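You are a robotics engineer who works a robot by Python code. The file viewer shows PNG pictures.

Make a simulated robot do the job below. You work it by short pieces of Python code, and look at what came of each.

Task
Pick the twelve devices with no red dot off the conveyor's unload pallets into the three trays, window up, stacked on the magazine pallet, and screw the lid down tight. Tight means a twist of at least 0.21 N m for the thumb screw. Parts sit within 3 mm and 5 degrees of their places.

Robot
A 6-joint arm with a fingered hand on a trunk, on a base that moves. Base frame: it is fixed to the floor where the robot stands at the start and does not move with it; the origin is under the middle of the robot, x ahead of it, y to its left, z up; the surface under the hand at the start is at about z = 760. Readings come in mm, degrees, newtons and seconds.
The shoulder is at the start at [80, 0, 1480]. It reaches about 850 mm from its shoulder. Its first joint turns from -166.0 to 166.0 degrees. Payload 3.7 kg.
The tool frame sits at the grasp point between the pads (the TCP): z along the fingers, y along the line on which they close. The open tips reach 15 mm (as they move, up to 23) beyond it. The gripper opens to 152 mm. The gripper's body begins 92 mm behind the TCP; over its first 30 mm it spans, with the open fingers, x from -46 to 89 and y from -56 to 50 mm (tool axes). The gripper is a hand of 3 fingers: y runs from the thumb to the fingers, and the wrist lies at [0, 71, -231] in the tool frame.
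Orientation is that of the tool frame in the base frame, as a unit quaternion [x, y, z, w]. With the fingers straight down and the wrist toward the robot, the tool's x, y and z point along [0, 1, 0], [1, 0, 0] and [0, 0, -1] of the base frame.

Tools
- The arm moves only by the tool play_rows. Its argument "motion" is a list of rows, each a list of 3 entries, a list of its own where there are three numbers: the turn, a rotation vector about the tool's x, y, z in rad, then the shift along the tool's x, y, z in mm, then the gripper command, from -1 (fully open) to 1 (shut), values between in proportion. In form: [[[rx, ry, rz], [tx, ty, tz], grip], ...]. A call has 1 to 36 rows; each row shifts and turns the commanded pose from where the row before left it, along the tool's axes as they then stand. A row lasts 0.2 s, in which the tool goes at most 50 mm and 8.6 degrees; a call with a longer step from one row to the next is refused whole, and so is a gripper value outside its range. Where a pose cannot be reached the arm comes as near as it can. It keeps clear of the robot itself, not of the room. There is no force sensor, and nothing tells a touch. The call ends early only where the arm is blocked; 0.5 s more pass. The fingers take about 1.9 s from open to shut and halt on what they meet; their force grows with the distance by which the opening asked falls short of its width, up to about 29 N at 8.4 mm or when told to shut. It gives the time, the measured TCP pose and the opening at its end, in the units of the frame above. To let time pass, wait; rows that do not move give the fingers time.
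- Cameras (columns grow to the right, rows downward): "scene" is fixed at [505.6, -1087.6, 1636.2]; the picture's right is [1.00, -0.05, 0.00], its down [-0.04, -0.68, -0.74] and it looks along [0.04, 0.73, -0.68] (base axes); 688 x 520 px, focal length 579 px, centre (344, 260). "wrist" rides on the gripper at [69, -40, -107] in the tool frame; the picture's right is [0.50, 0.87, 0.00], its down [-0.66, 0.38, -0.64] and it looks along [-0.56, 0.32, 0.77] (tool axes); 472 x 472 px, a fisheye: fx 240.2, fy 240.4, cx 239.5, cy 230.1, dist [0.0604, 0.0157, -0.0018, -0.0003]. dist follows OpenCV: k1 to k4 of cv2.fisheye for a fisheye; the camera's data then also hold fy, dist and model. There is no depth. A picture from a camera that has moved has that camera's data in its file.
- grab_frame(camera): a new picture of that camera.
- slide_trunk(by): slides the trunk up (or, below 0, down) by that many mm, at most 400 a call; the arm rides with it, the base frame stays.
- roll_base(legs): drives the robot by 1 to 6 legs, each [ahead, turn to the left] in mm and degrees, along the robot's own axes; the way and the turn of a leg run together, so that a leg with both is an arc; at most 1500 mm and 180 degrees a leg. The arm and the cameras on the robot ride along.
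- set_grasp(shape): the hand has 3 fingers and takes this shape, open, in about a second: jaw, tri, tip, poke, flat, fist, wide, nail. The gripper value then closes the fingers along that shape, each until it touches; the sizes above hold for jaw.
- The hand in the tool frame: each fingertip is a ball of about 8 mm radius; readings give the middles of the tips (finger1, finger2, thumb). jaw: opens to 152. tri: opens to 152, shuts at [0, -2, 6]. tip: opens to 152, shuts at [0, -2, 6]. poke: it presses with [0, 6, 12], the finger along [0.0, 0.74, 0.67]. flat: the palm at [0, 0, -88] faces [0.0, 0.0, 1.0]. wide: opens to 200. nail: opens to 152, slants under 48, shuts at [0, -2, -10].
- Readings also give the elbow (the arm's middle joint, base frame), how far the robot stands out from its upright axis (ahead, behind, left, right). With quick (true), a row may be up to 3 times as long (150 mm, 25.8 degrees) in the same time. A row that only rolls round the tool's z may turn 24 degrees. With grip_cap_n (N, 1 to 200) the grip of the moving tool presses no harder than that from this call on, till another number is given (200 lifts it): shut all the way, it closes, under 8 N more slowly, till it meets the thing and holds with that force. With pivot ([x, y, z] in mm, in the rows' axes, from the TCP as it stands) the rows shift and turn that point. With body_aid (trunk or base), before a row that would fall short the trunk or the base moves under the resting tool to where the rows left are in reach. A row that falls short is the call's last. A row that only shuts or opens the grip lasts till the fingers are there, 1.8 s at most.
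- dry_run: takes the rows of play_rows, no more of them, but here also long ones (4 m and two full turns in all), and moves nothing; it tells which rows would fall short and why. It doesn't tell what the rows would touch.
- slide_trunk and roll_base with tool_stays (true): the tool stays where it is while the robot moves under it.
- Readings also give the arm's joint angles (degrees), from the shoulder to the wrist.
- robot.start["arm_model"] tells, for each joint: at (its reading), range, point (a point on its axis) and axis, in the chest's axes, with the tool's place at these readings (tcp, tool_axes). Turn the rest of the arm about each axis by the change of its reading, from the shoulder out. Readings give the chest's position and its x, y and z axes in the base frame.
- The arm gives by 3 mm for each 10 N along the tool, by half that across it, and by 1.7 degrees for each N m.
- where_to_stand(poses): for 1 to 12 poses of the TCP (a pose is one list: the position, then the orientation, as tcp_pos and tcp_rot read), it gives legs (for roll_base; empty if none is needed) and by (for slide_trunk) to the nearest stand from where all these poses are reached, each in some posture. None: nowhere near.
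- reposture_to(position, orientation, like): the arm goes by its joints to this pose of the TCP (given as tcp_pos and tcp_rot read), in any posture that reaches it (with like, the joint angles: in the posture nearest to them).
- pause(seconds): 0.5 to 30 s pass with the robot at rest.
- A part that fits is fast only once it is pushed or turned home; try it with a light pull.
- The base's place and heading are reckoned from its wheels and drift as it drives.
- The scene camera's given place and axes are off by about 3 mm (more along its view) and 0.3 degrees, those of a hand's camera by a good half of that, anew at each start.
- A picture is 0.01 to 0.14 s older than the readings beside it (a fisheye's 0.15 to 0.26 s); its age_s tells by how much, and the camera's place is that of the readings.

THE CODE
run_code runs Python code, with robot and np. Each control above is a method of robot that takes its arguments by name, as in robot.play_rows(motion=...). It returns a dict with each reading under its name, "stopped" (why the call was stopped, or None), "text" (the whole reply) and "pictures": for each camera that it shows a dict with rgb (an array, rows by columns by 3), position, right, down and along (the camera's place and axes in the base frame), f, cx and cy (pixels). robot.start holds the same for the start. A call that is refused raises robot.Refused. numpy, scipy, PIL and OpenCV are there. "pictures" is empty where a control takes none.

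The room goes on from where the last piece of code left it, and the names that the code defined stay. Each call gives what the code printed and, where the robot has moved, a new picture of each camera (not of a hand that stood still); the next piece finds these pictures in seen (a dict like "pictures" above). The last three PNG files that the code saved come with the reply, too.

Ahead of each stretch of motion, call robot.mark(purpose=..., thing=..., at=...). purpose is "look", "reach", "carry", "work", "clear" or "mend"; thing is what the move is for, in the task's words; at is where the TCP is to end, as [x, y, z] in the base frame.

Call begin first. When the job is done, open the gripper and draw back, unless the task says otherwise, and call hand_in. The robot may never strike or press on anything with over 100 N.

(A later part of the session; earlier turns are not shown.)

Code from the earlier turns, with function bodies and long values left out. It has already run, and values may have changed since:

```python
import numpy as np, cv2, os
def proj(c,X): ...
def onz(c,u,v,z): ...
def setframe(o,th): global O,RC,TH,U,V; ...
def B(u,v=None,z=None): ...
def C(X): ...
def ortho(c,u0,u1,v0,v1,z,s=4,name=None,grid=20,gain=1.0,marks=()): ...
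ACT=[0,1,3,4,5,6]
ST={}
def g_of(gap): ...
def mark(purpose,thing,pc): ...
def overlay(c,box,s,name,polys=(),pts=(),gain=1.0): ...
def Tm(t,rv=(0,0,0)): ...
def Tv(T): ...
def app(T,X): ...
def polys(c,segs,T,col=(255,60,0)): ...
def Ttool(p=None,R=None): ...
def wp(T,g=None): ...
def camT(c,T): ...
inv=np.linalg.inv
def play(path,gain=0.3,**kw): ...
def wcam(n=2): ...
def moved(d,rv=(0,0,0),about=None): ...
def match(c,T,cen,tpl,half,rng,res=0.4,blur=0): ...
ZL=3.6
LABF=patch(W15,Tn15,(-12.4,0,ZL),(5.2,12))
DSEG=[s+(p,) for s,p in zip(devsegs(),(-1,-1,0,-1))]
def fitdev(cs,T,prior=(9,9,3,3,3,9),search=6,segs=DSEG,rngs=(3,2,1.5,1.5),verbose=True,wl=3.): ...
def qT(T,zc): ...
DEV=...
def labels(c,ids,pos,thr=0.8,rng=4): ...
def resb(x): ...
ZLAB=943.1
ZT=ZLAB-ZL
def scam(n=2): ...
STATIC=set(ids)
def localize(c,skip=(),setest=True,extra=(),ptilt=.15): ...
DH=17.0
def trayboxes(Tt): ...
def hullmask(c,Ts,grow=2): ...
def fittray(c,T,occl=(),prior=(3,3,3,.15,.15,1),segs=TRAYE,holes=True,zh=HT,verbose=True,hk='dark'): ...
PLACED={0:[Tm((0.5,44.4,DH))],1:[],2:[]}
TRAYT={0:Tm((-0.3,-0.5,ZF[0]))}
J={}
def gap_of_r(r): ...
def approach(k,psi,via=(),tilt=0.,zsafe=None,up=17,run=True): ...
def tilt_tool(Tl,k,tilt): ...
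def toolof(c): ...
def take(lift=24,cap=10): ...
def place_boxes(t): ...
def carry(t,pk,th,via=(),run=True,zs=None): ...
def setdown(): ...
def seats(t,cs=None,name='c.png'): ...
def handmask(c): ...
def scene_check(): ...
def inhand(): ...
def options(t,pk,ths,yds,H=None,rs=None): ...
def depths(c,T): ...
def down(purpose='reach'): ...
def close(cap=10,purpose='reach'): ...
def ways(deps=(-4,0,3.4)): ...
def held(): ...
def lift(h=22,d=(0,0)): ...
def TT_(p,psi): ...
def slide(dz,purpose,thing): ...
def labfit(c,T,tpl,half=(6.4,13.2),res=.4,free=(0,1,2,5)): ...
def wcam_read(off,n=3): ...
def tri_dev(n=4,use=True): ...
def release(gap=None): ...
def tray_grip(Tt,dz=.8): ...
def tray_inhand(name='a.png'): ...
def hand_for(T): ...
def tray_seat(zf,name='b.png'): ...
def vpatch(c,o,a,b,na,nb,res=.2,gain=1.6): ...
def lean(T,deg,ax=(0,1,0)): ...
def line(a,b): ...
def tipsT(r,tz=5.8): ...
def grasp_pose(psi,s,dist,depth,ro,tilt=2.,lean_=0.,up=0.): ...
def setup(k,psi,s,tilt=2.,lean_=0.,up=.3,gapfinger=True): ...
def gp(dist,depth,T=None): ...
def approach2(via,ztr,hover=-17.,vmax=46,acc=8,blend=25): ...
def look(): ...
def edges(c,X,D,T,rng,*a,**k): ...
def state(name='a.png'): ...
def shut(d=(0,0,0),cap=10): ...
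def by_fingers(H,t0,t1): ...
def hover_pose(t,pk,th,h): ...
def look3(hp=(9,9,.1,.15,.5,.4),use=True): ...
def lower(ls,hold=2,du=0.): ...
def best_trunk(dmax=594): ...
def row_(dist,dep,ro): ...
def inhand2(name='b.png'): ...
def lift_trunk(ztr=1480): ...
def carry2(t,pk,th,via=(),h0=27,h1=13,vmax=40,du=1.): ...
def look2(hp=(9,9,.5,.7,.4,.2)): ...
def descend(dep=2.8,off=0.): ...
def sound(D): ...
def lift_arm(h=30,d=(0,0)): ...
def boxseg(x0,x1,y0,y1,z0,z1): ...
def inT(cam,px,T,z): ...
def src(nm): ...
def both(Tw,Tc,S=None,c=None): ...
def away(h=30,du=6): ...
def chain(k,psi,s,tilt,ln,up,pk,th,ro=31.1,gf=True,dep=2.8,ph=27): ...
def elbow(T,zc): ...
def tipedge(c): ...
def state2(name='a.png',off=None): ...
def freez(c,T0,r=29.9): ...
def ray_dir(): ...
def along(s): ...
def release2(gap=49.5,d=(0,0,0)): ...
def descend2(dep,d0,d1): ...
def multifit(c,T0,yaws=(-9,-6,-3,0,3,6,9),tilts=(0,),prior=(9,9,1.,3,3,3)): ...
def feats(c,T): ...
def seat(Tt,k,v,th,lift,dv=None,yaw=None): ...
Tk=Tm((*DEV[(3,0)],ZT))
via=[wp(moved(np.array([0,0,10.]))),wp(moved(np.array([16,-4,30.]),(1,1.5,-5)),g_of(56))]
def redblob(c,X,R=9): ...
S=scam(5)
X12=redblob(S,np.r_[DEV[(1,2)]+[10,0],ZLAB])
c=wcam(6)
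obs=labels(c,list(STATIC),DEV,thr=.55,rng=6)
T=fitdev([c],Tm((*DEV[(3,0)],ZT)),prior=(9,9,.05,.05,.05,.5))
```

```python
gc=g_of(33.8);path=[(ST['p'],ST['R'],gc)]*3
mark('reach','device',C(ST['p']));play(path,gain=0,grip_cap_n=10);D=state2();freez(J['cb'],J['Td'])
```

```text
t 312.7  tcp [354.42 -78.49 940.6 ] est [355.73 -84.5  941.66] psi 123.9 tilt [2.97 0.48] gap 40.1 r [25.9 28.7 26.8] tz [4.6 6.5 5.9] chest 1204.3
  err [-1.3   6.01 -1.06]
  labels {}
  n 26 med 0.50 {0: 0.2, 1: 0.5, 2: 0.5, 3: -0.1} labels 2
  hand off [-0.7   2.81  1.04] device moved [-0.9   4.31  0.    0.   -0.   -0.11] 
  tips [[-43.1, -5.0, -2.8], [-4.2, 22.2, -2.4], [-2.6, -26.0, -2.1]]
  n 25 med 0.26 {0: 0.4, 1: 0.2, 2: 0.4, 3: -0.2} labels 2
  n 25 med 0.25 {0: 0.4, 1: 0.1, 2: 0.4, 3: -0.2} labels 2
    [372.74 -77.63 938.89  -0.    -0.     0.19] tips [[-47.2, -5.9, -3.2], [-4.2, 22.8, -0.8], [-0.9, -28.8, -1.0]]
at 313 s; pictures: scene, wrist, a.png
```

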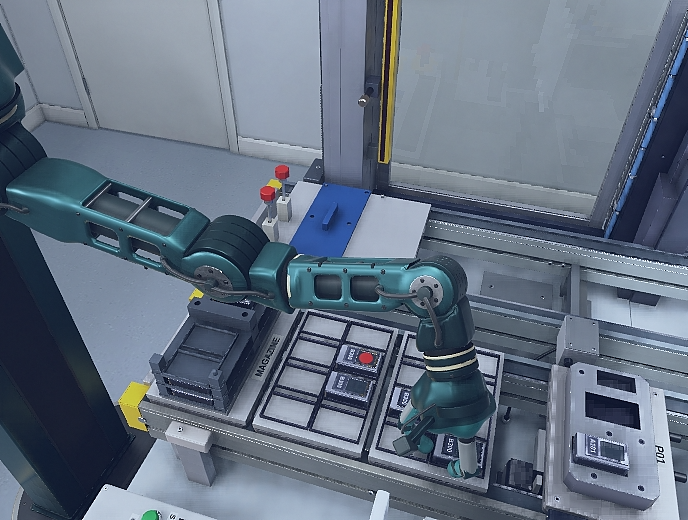

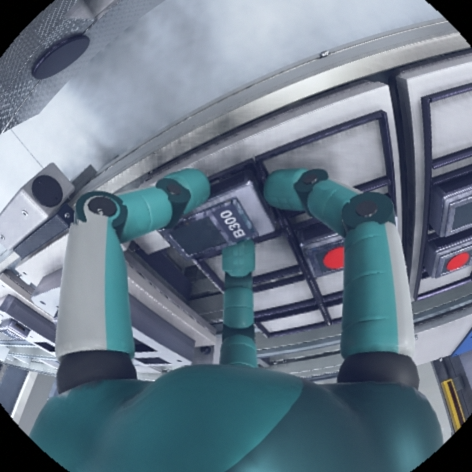

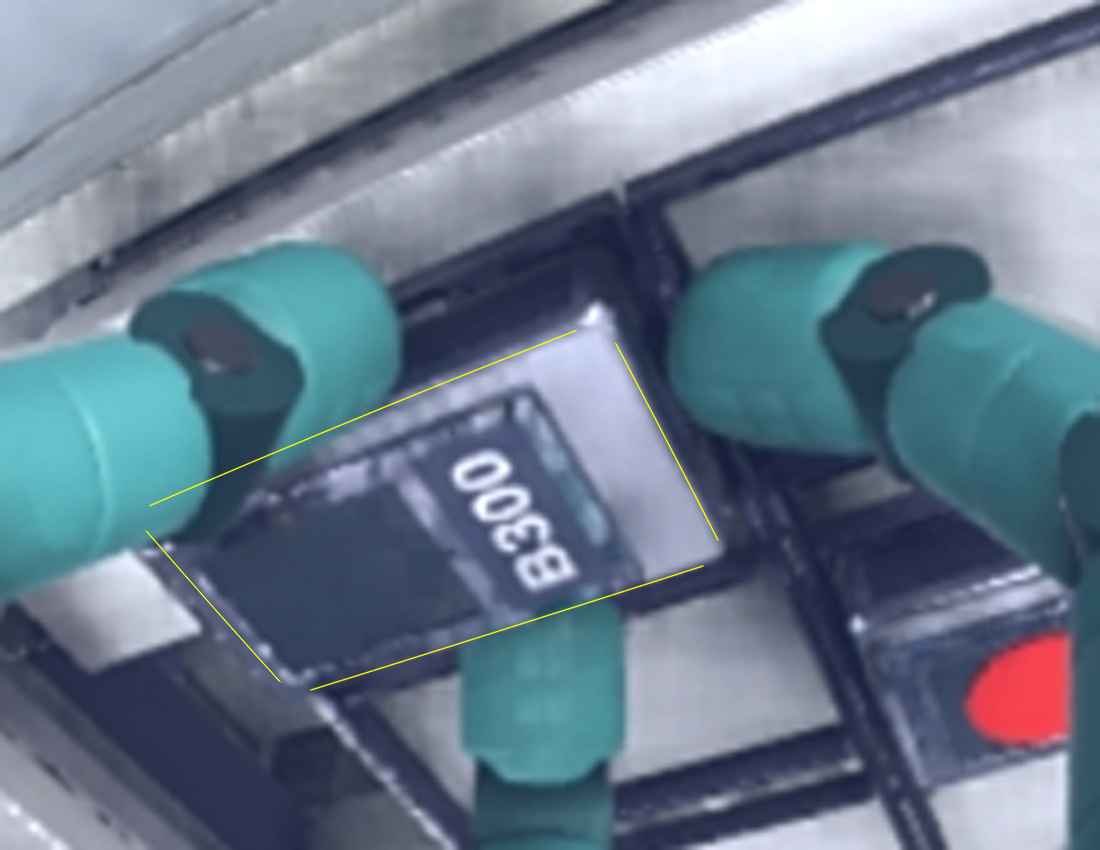

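```python
ST['p']=ST['pm']-RC@[-.6,4.2,-2.1];ST['R']=ST['Rm'].copy()
c=wcam(5);T=fitdev([c],Tm((372.6,-80.,940.3)),prior=(9,9,.3,.3,.3,.6));J['H']=inv(Ttool())@T;J['cb']=c;print(Tv(T),app(inv(J['H']),np.array(ST['r']['fingertips'])).round(1).tolist())
J.update(yaw=0.,dv=.4)
for zc in (1430,1450,1478):print(zc,[np.round(qT(hover_pose(2,'C',8.5,h),zc)[0][ACT]).tolist() for h in (0,27)])
lift_trunk(1450)
c=wcam(6);T=multifit(c,Ttool()@J['H'],yaws=(-3,0,3),prior=(9,9,.3,1,1,3));J['H']=inv(Ttool())@T;print(app(inv(J['H']),J['tips']).round(1).tolist())
overlay(c,(160,150,330,290),6,'a.png',polys(c,DSEG,T,(255,255,0)),gain=1.5)
options(2,'C',(7,8.5,10),[(0,.4),(-1,.2)],rs=[24,29.8,29.5])
```

```text
n 27 med 0.50 {0: -0.9, 1: 0.9, 2: 0.2, 3: -0.0} labels 2
[372.23 -79.8  940.26  -0.03   0.07   0.16] [[-42.8, -4.2, -3.6], [-3.8, 22.8, -3.2], [-2.4, -25.4, -2.9]]
1430 [[2.0, -3.0, 137.0, -23.0, -105.0, -137.0], [2.0, 0.0, 141.0, -24.0, -112.0, -140.0]]
1450 [[2.0, -5.0, 134.0, -23.0, -101.0, -135.0], [2.0, -2.0, 138.0, -23.0, -107.0, -138.0]]
1478 [[2.0, -8.0, 130.0, -22.0, -94.0, -132.0], [2.0, -6.0, 134.0, -23.0, -100.0, -135.0]]
t 316.5  tcp [ 354.6   -80.45 1185.3 ] est [ 355.02  -82.69 1183.  ] psi 123.9 tilt [3.02 0.38] gap 39.2 r [22.3 28.7 26.7] tz [5.4 6.5 5.4] chest 1444.6
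t 317.0  tcp [ 354.19  -80.49 1185.4 ] est [ 355.02  -82.69 1183.  ] psi 123.9 tilt [3.02 0.38] gap 39.7 r [23.  28.7 26.7] tz [4.3 6.5 5.4] chest 1444.6
  n 20 med 0.25 {0: 0.3, 2: -0.0, 3: 0.1} labels 2
  change in hand [-0.92 -0.57  0.02  0.43 -2.42  0.78] 
  tips in device frame [[-39.6, -4.0, -1.8], [-3.2, 23.0, -3.2], [-1.5, -24.4, -2.7]] device tilt [-0.26 -2.34  0.96]
-3 0 (16.0, 0.9745025038719177) [ 371.82  -79.96 1180.88   -0.14   -2.74    0.65]
0 0 (16.0, 0.9746427536010742) [ 371.82  -79.95 1180.88   -0.2    -2.69    0.72]
3 0 (16.0, 0.9747276902198792) [ 371.83  -79.95 1180.87   -0.23   -2.67    0.74]
[[-39.6, -4.2, -1.5], [-3.3, 23.0, -3.2], [-1.4, -24.4, -2.7]]
  th 7 yaw 0 dv 0.4 [{}, {'bar': 1.1}, {'floor': 4.4, 'rim': 0.9}] open [{}, {'bar': 0.4}, {'floor': 4.3, 'rim': 0.8}]
  th 7 yaw -1 dv 0.2 [{}, {'bar': 0.9}, {'floor': 4.4, 'rim': 0.9}] open [{}, {'bar': 0.3}, {'floor': 4.3, 'rim': 0.8}]
  th 8.5 yaw 0 dv 0.4 [{}, {'bar': 2.2}, {'floor': 4.2, 'rim': 0.7}] open [{}, {'bar': 1.5}, {'floor': 4.0, 'rim': 0.5}]
  th 8.5 yaw -1 dv 0.2 [{}, {'bar': 2.0}, {'floor': 4.2, 'rim': 0.7}] open [{}, {'bar': 1.3}, {'floor': 4.0, 'rim': 0.5}]
  th 10 yaw 0 dv 0.4 [{}, {'bar': 3.3}, {'floor': 3.9, 'rim': 0.4}] open [{}, {'bar': 2.5}, {'floor': 3.7, 'rim': 0.2}]
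  th 10 yaw -1 dv 0.2 [{}, {'bar': 3.1}, {'floor': 3.9, 'rim': 0.4}] open [{}, {'bar': 2.3}, {'floor': 3.7, 'rim': 0.2}]
at 317 s; pictures: scene, wrist, b.png, a.png
```

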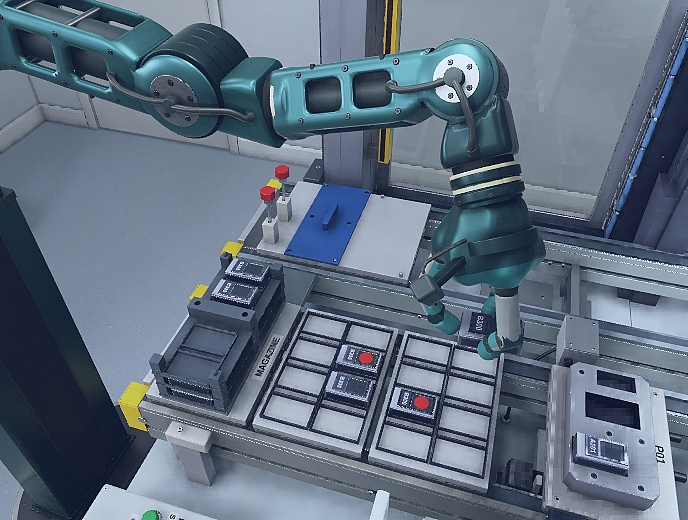

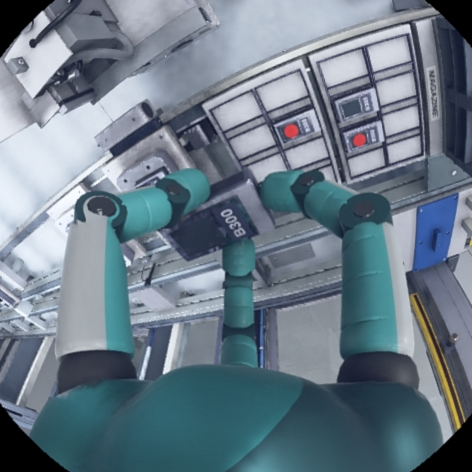

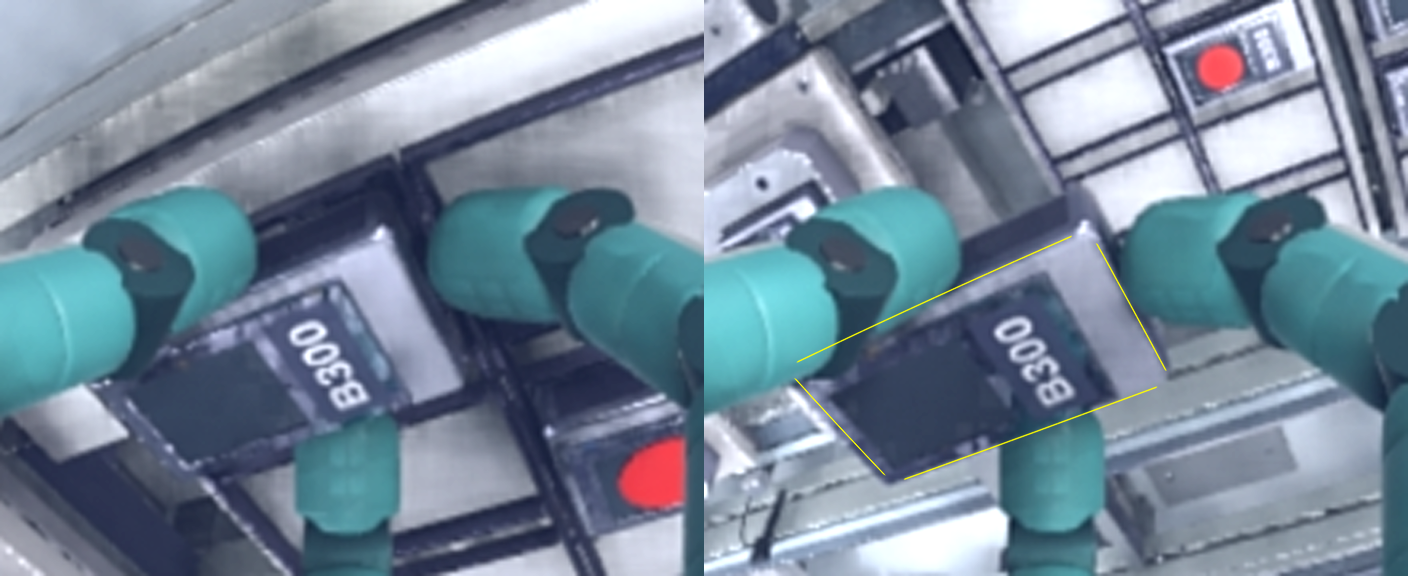

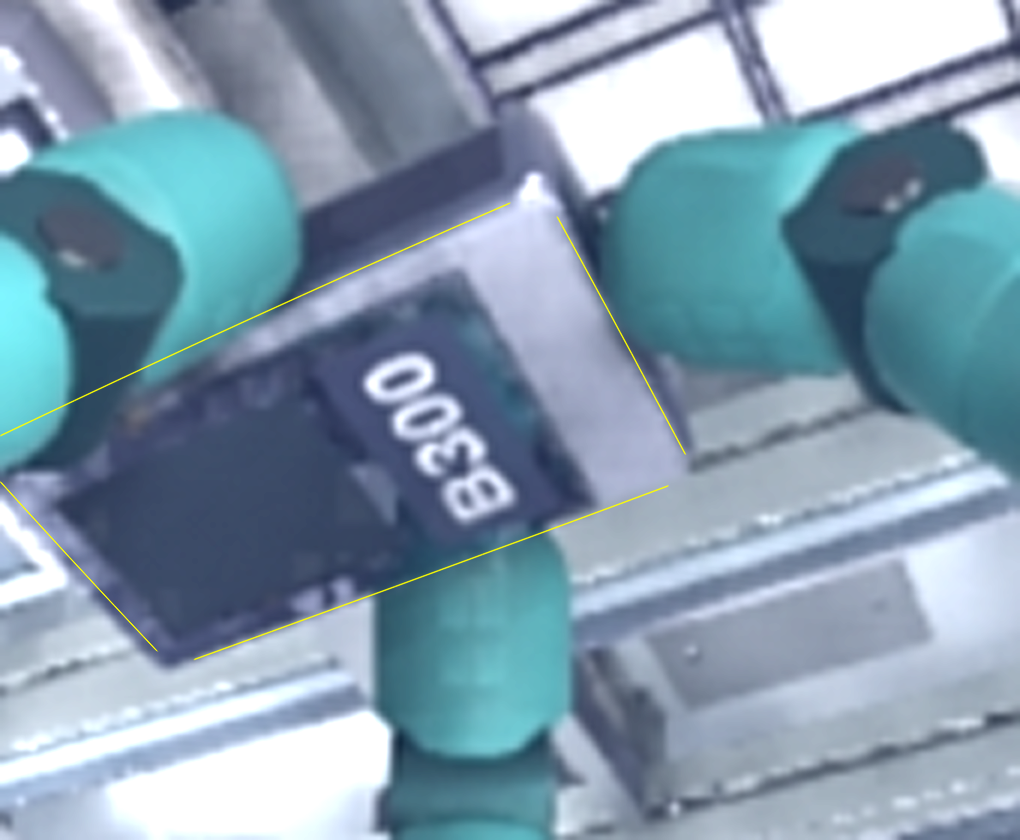

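```python
ST['p']=ST['pm']-RC@[-.4,3.,-2.1];ST['R']=ST['Rm'].copy()
J.update(yaw=0.,dv=.3)
carry2(2,'C',7.8,(),26,12,vmax=44,du=1.)
```

```text
margins [33, 28, 23, 17, 12, 9, 6, 4, 2, 2, 3, 4, 6, 7]
t 320.3  tcp [ -14.35  -44.47 1021.5 ] est [ -15.82  -48.68 1022.29] psi 123.5 tilt [0.15 8.38] gap 39.1 r [22.5 27.8 26.7] tz [5.3 5.8 5.4] chest 1444.6
  err [ 1.47  4.21 -0.79]
t 320.8  tcp [ -14.22  -44.53 1021.2 ] est [ -15.82  -48.68 1022.29] psi 123.4 tilt [0.15 8.38] gap 39.1 r [22.5 27.8 26.7] tz [5.3 5.8 5.4] chest 1444.6
  n 20 med 0.38 {0: -0.5, 1: 1.1, 2: 0.0, 3: 0.1} labels 2
  tray n 95 med 0.25 {0: -0.0, 1: 0.4, 2: 0.1, 3: -0.1, 4: -0.1, 5: -0.1, 6: -0.8, 7: -0.1, 8: -0.3, 9: -0.5, 11: 0.3, 12: 0.4} holes [array([ 0.7, -0.1])] -> [ -0.49  -1.18 989.67   0.08  -0.15  -0.05]
  start [ -0.4   -1.4  987.39   0.08  -0.15  -0.01] change in hand [ 0.77 -0.43  0.07  0.01 -0.25  0.24] 
  device in tray [  1.38 -45.18  30.49   8.56  -0.11   0.26] seat [  0.   -46.77  19.26   7.8    0.     0.  ]
  bottom corners [[-29.5, -16.4, 11.0], [-29.7, 18.8, 16.3], [32.5, -16.1, 11.1], [32.3, 19.1, 16.4]]
  tips in tray [[-37.6, -48.2, 27.2], [-3.6, -21.6, 30.7], [0.1, -68.4, 24.2]]
  scene score 0.54 [-0.73  4.14] along ray 0.97 left [-0.23  2.76]
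  seated 44.2 (np.float32(0.87296593), array([ 0.08, -1.63,  0.  ]))
  seated 94.3 (np.float32(0.84726447), array([-0.17, -2.67,  0.  ]))
at 321 s; pictures: scene, wrist, c.png
```

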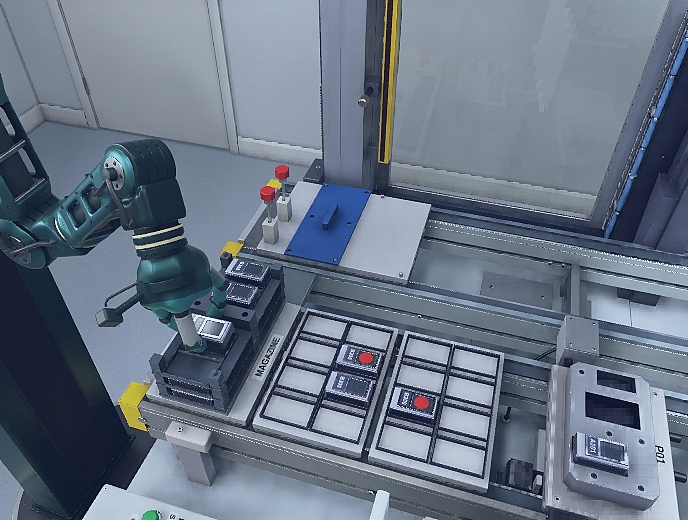

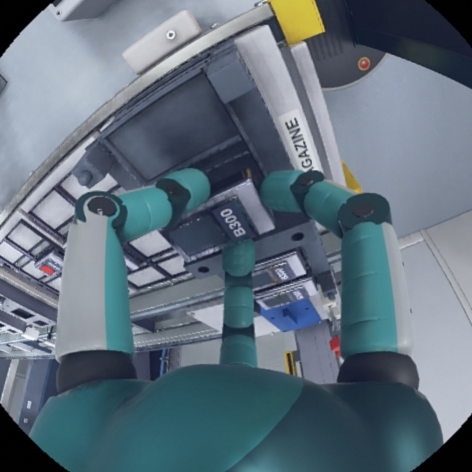

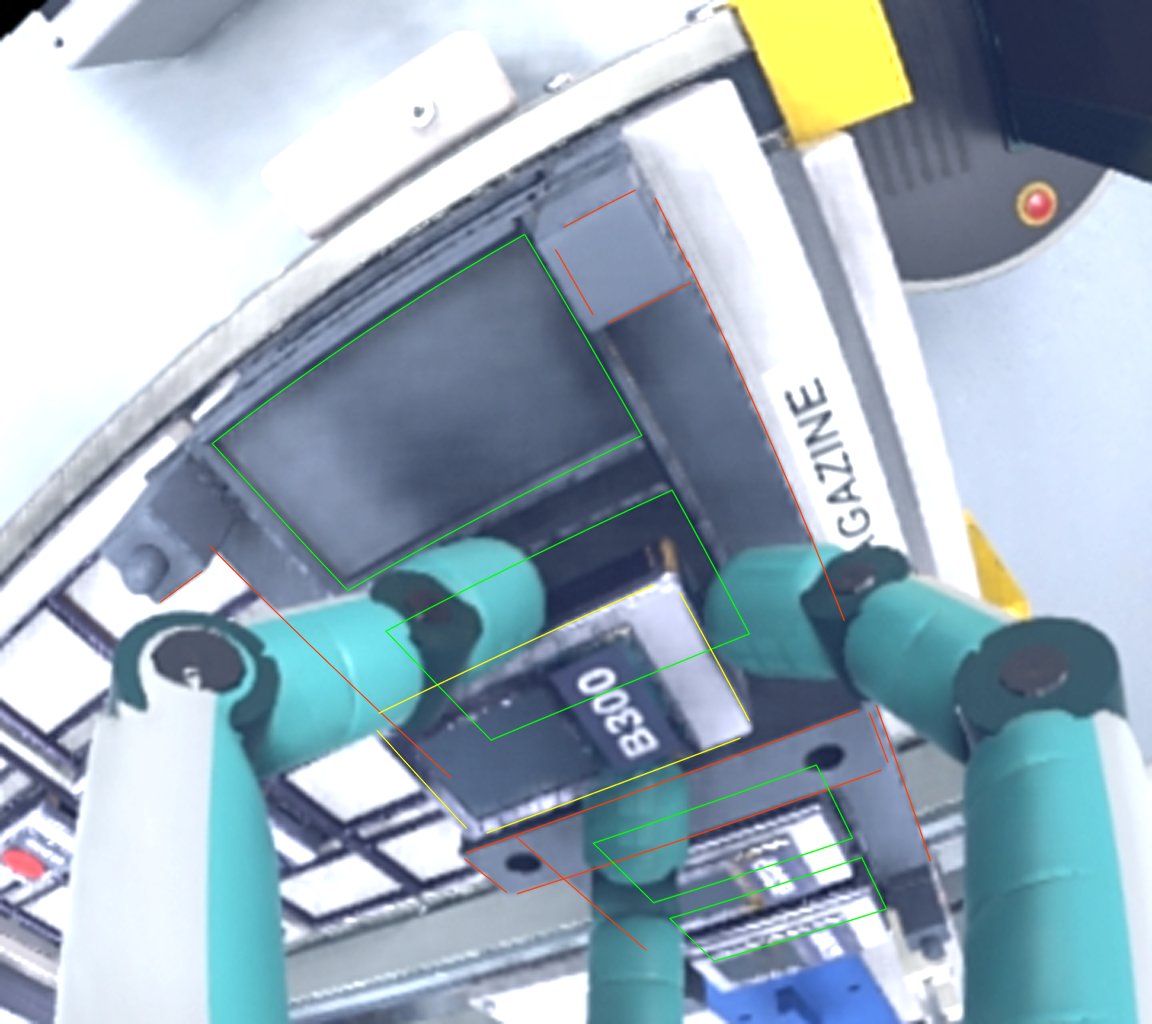

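```python
along(1.0);J['th']=8.
d=lower((8.5,1.6),du=0.)
```

```text
device in tray [  1.69 -44.54  29.79   8.56  -0.11   0.26] tips in device [[-39.3, -3.8, -1.9], [-5.2, 22.8, -2.5], [-1.7, -24.4, -2.0]]
margins [8, 8, 9, 9, 9, 9]
t 322.5  tcp [ -16.14  -46.29 1010.7 ] est [ -17.49  -50.87 1013.47] psi 122.9 tilt [0.29 7.92] gap 39.3 r [23.8 27.8 26.7] tz [5.7 5.8 5.4] chest 1444.6
  err [ 1.36  4.58 -2.77]
  n 23 med 0.25 {0: -0.6, 1: 0.0, 2: 0.0, 3: -0.0} labels 2
  tray n 97 med 0.32 {0: 0.1, 1: 0.1, 2: -0.1, 3: 0.5, 4: -0.1, 5: -0.1, 6: -0.8, 7: -0.3, 8: 0.1, 11: 0.5, 12: 0.8} holes [array([ 0.5, -0.3])] -> [ -1.54  -2.73 989.77  -0.01   0.05  -0.11]
  start [ -0.46  -1.82 988.94  -0.01   0.05   0.21] change in hand [ 0.03 -0.    0.01  0.13 -0.03  0.04] 
  device in tray [  1.05 -45.32  20.75   8.23  -0.23   0.11] seat [ -0.   -46.84  19.31   8.     0.     0.  ]
  bottom corners [[-29.8, -16.6, 1.2], [-29.9, 18.7, 6.3], [32.2, -16.5, 1.5], [32.1, 18.8, 6.6]]
  tips in tray [[-39.6, -48.6, 17.8], [-4.2, -22.4, 21.5], [-0.7, -69.2, 15.4]]
  scene score 0.59 [-2.54  3.93] along ray -1.50 left [-0.24  2.8 ]
  seated 44.2 (np.float32(0.87003344), array([-0.01, -2.21,  0.  ]))
  seated 94.3 (np.float32(0.85027856), array([-0.48, -3.37,  0.  ]))
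  off seat [ 1.05  1.51  1.44  0.23 -0.23  0.11]
at 323 s; pictures: scene, wrist, c.png
```

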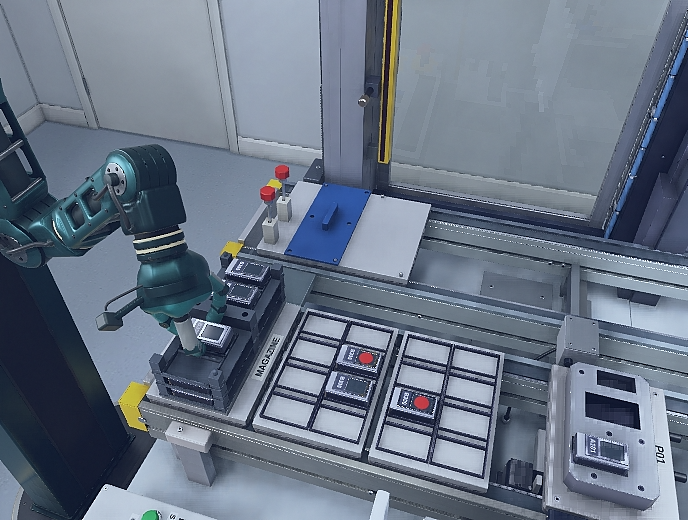

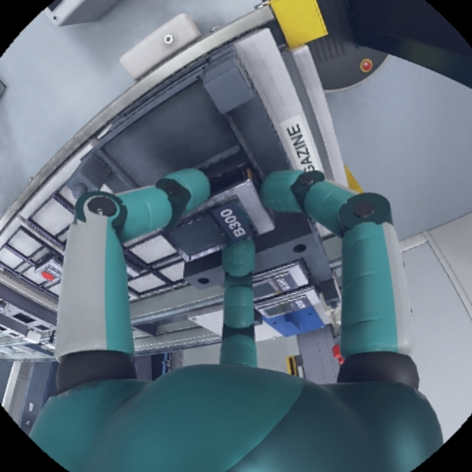

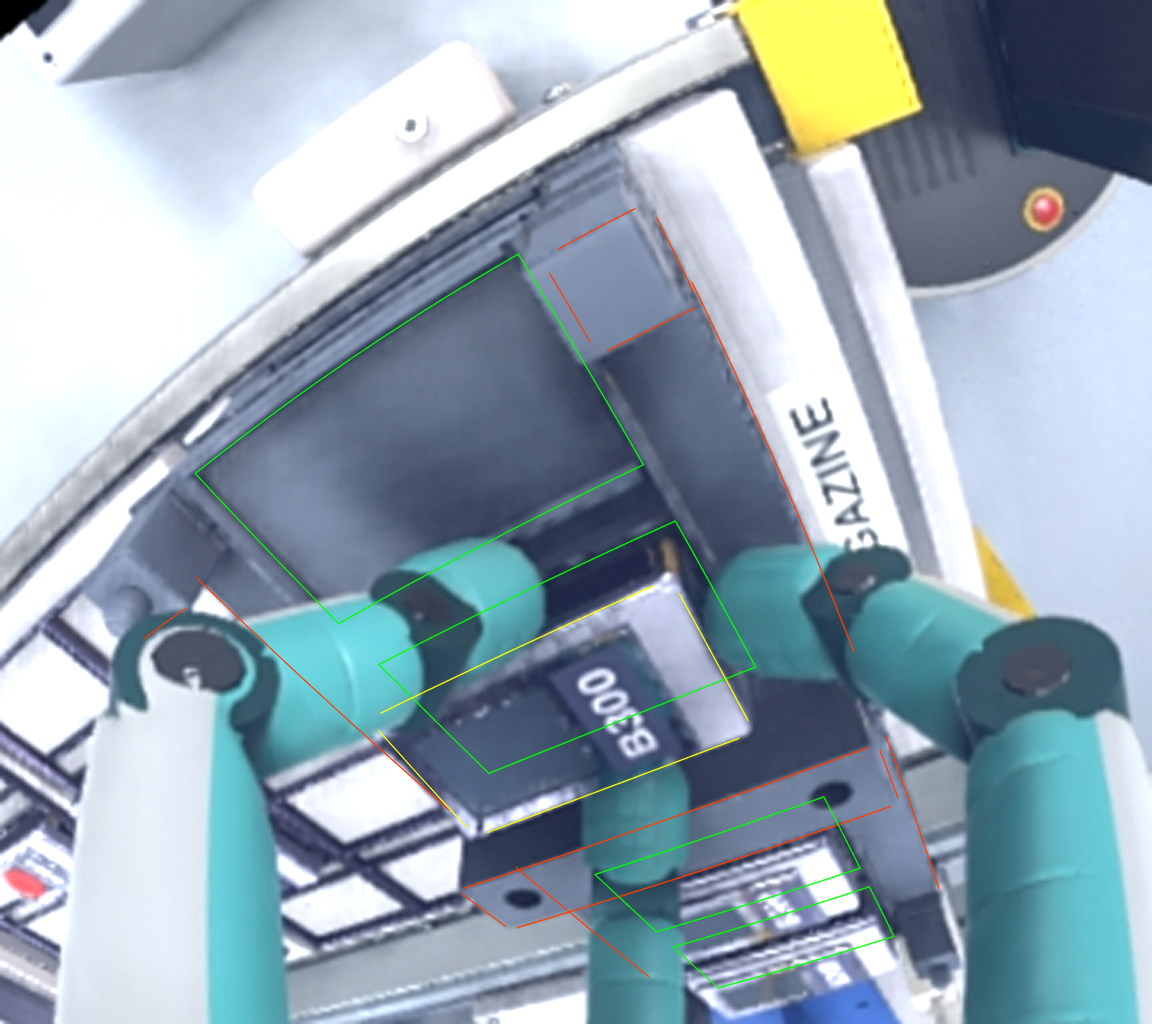

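```python
T1=moved(np.array([-1.,-1.4,0.]));path=[(B(T1[:3,3]),ST['R'],ST['g'])]*3
mark('carry','device',T1[:3,3]);play(path,gain=0);look3((9,9,.1,.5,.3,.3),False)
```

```text
t 323.6  tcp [ -17.8   -47.85 1010.  ] est [ -18.49  -52.27 1013.47] psi 123.1 tilt [0.48 8.03] gap 39.0 r [22.9 29.3 26.7] tz [4.6 5.2 5.4] chest 1444.7
  err [ 0.69  4.41 -3.47]
  n 20 med 0.26 {0: -0.3, 2: 0.2, 3: 0.1} labels 2
  tray n 93 med 0.24 {0: 0.0, 1: 0.1, 2: -1.3, 3: 0.1, 4: -0.1, 5: -0.1, 6: 0.4, 7: 0.1, 8: 0.0, 11: 0.0, 12: 0.6} holes [array([ 0.1, -0.1])] -> [ -0.74  -2.   989.19  -0.12   0.27   0.37]
  start [  0.21  -1.73 989.47  -0.12   0.27   0.1 ] change in hand [-1.18 -0.35  0.06 -0.12  0.02 -0.04] 
  device in tray [ -1.36 -47.6   21.58   8.95  -0.46  -0.39] seat [ -0.   -46.84  19.31   8.     0.     0.  ]
  bottom corners [[-32.3, -18.3, 1.8], [-32.1, 16.9, 7.3], [29.7, -18.8, 2.3], [29.9, 16.4, 7.8]]
  tips in tray [[-41.0, -51.9, 19.0], [-4.2, -24.0, 22.7], [-3.1, -71.3, 15.8]]
  scene score 0.55 [-0.38  4.17] along ray 1.48 left [-0.23  2.75]
  seated 44.2 (np.float32(0.85117096), array([-0.51, -1.59,  0.  ]))
  seated 94.3 (np.float32(0.8469607), array([-0.53, -2.66,  0.  ]))
at 324 s; pictures: scene, wrist, c.png
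```

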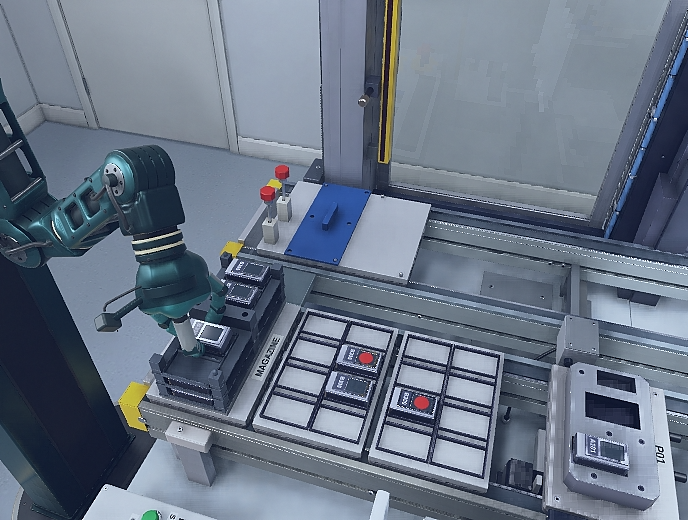

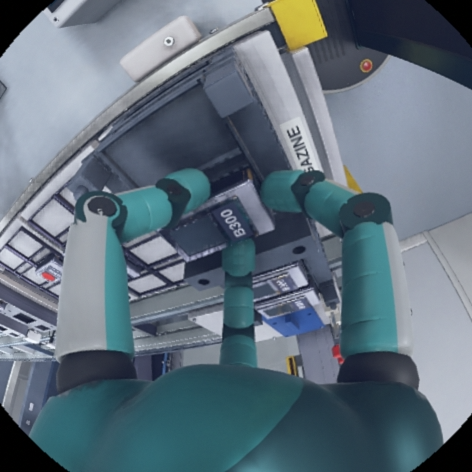

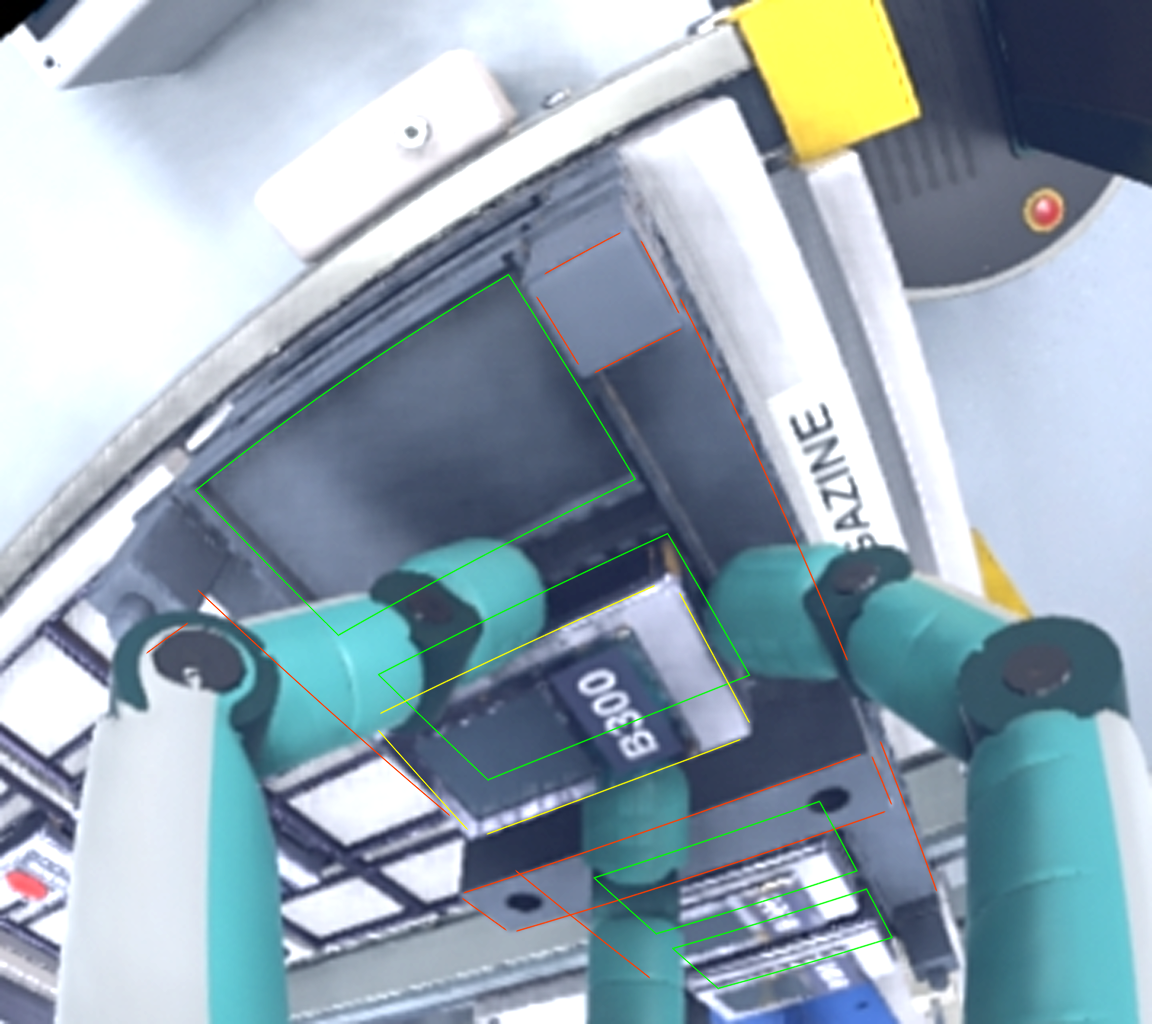

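```python
release2(48,(.7,-.2,0))
S=scam(5);overlay(S,(140,255,310,430),6.5,'b.png',gain=1.6)
```

```text
t 325.0  tcp [ -18.13  -48.72 1010.1 ] est [ -17.79  -52.47 1013.47] psi 122.9 tilt [0.49 8.03] gap 47.4 r [26.8 32.8 30.5] tz [4.7 6.1 6.6] chest 1445.1
  err [-0.33  3.75 -3.37]
  n 36 med 0.38 {0: -0.9, 1: -0.5, 2: -0.1, 3: 0.3} labels 2
  if flat [  1.39 -45.46  17.     0.01  -0.     1.15] tray [ -0.81  -2.19 989.66  -0.14  -0.21  -0.35]
  scene check 0.88231003 [-0.76 -0.46  0.  ]
at 325 s; pictures: scene, wrist, c.png, b.png
```

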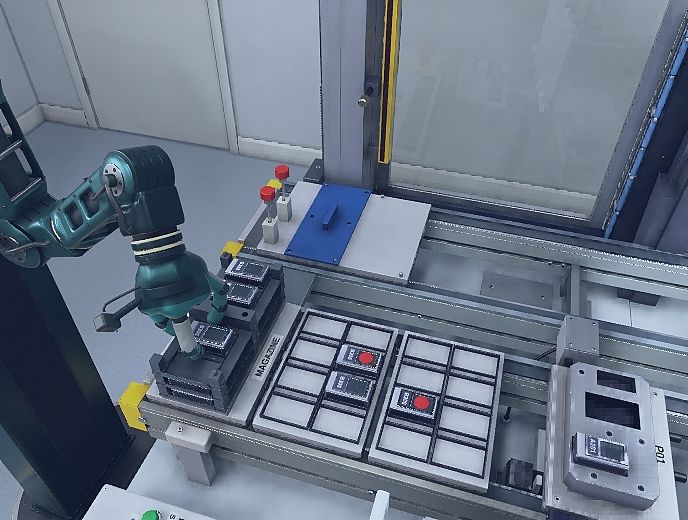

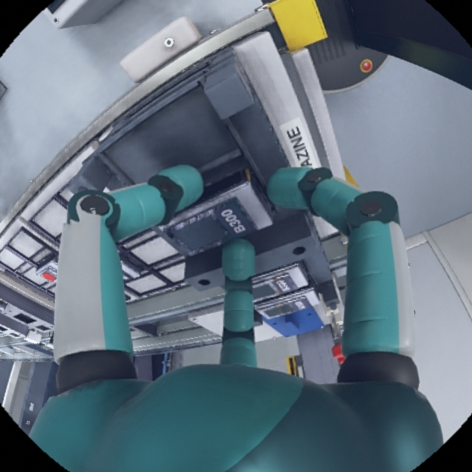

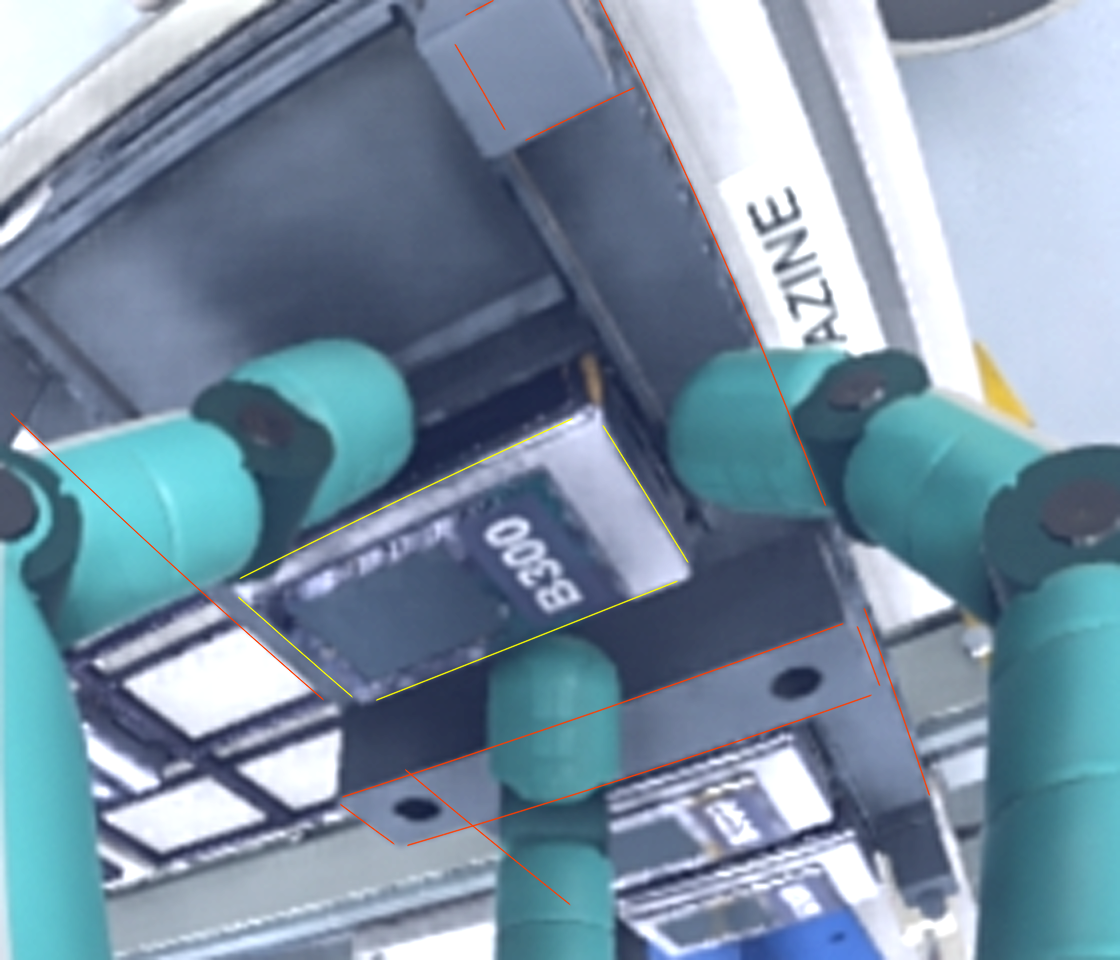

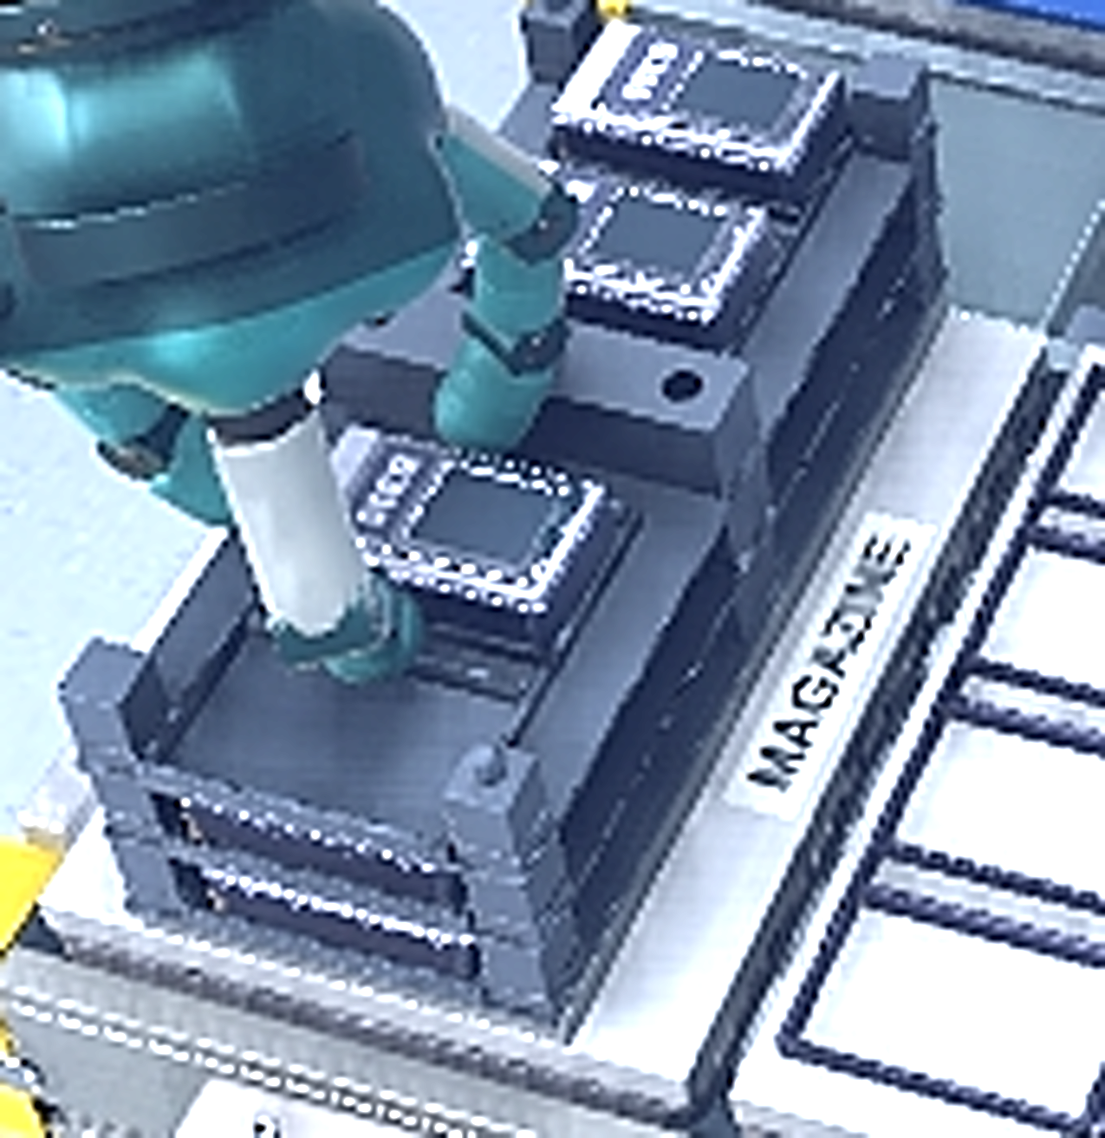

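```python
PLACED[2].append(Tm((.8,-45.1,DH)))
ST['p']=ST['pm']-RC@[.2,3.,-2.1]
S=scam(5);X=redblob(S,np.r_[DEV[(1,2)]+[10,0],ZLAB]);print(X,match(S,Tm((*DEV[(1,1)],ZT)),(-12.4,0,ZL),LABF,(5.2,12),5,blur=0.8)[1:])
setup((1,1),115.5,1,1.5,0,.3,True);J['ro']=30.8
Tk=Tm((*DEV[(1,1)],ZT));H=inv(gp(25.8,2.8,Tk))@Tk;J.update(yaw=-1,dv=-.1)
for l in (0,24):print(np.round(qT(seat(TRAYT[2],2,-94.8,3,l)@inv(H),1445)[0][ACT]))
via=[wp(moved(np.array([0,0,9.]))),wp(moved(np.array([10,0,24.]),(-3,0,0)),g_of(52)),wp(TT_((95,-40,1030),119),g_of(58))]
approach2(via,ST['cp'][2],acc=7)
```

```text
(array([215.37,  25.96, 943.1 ]), np.float64(9.787721261504151)) (np.float32(0.9253862), array([-0.07, -0.13,  0.  ]))
[   6.   -1.  131.  -30. -105. -137.]
[   6.    2.  134.  -30. -110. -140.]
margins [8, 6, 5, 6, 8, 10, 14, 18, 21, 24, 25, 26]
t 327.8  tcp [191.51 -22.97 959.3 ] est [190.1  -25.98 961.63] psi 115.4 tilt [-0.11  1.45] gap 45.7 r [31.9 31.4 32.1] tz [6.7 4.9 7.7] chest 1445.1
  err [ 1.41  3.01 -2.33]
t 328.3  tcp [191.51 -22.97 959.4 ] est [190.1  -25.98 961.63] psi 115.5 tilt [0.04 1.38] gap 45.7 r [31.9 31.4 32.1] tz [6.7 4.9 7.7] chest 1445.1
  loc [(1, 1), (1, 2), (2, 1)] corr [1.66 0.37 0.33 0.26 0.02 0.16] sd [0.32 0.56 0.51] res 0.37 | tool [191.53 -25.01 962.25] reading-tool [-0.03  2.05 -2.85]
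  n 34 med 0.14 {0: -0.1, 2: 0.1, 3: 0.0} labels 2
  device [204.75 -26.03 939.5   -0.    -0.     0.23] map [204.65 -26.15] tips [[-45.0, 4.5, 16.2], [4.0, 27.4, 18.6], [0.7, -27.6, 14.2]]
  neighbour [204.71  26.79 939.5    0.     0.     0.46] [204.9   27.01]
at 328 s; pictures: scene, wrist, a.png
```

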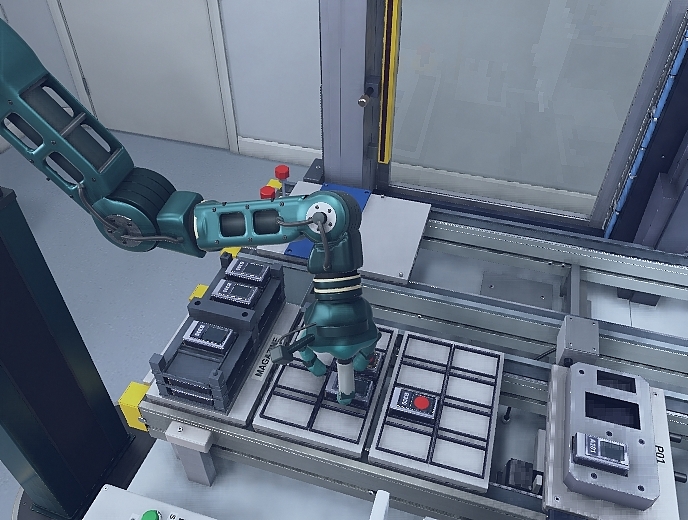

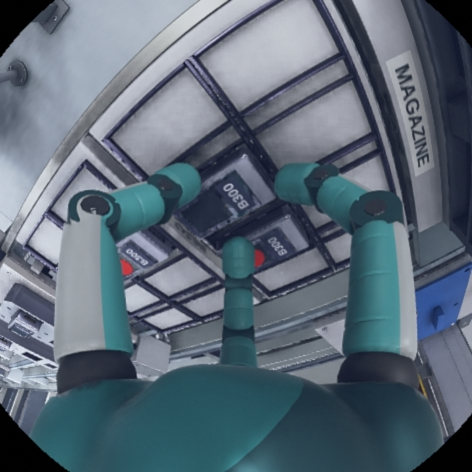

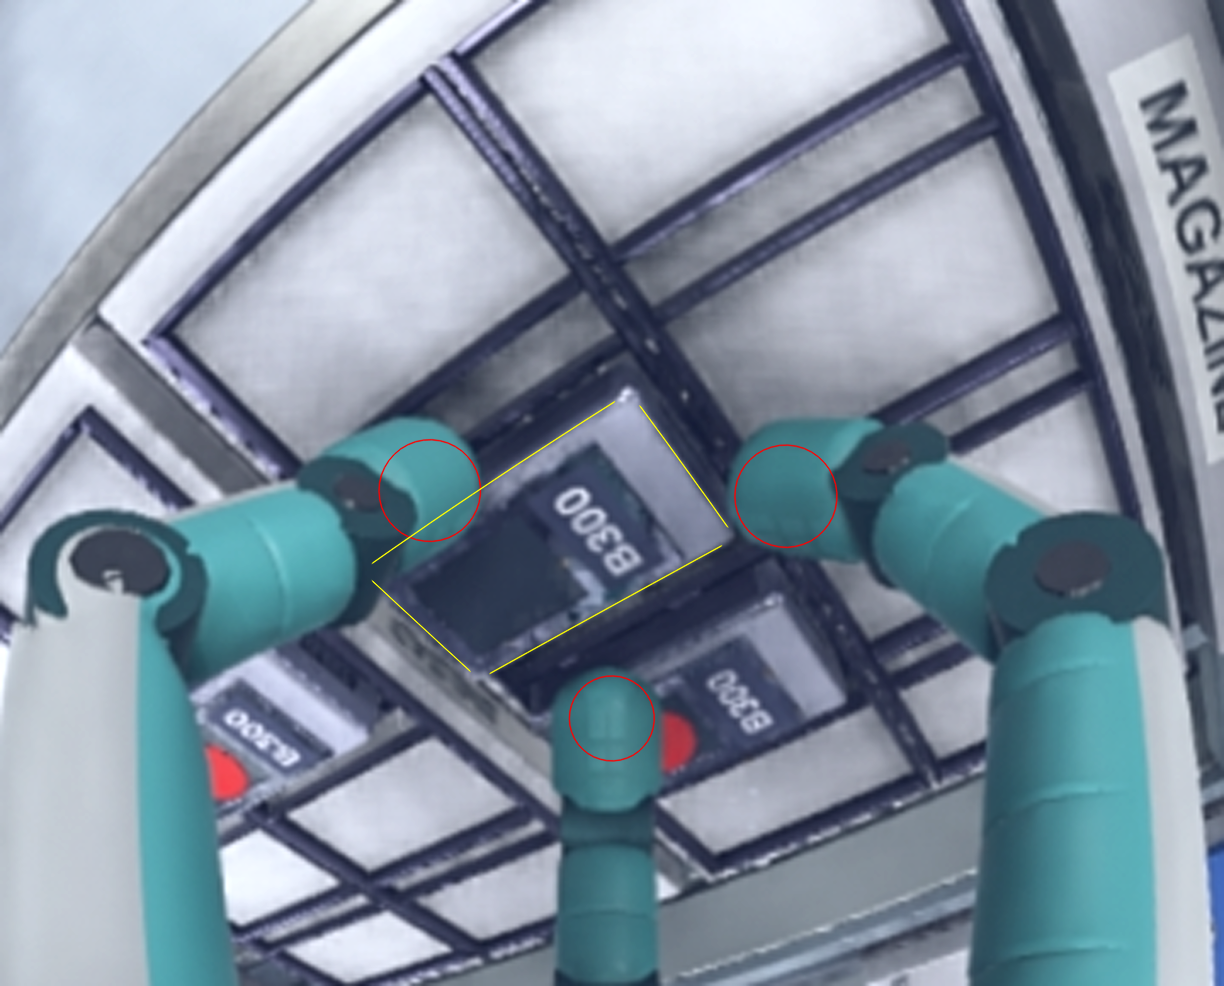

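```python
k=J['k'];J['T']=J['Td']=Tm((204.75,-26.05,ZT),(0,0,.1));OFF=RC.T@(ST['pm']-ST['p'])
D=descend2(2.8,24.9,23.3)
freez(J['cb'],J['Td']);c=localize(wcam(3),skip=[k,(1,2)],setest=False,ptilt=.2)
```

```text
margins [27, 28, 29, 29, 30, 30, 30]
t 329.9  tcp [190.81 -26.31 942.7 ] est [190.2  -28.29 941.83] psi 115.2 tilt [0.43 1.05] gap 47.0 r [31.9 31.4 31.4] tz [6.7 4.9 5.2] chest 1445.4
  err [0.61 1.98 0.87]
  labels {(2, 1): [0.2, -0.2]}
  n 31 med 0.13 {0: -0.3, 2: 0.1, 3: 0.0} labels 2
  hand off [ 0.64 -0.06  3.71] device moved [-0.1  -1.27  0.    0.    0.    0.1 ] 
  tips [[-45.5, 2.6, -0.8], [3.6, 25.2, 1.8], [-0.3, -29.2, 0.4]]
  neighbour moved [-0.69  1.71] yaw 1.6
  n 29 med 0.26 {0: -0.3, 2: 0.2, 3: 0.1} labels 2
  n 29 med 0.26 {0: -0.3, 2: 0.2, 3: 0.1} labels 2
    [204.38 -27.67 940.27  -0.    -0.     0.53] tips [[-43.3, 2.3, -0.4], [3.8, 23.9, 0.4], [-1.0, -27.6, -0.6]]
  loc [] corr [0. 0. 0. 0. 0. 0.] sd [3.  3.  2.5] res 0.00 | tool [190.2  -28.29 941.83] reading-tool [0.61 1.98 0.87]
at 330 s; pictures: scene, wrist, a.png
```

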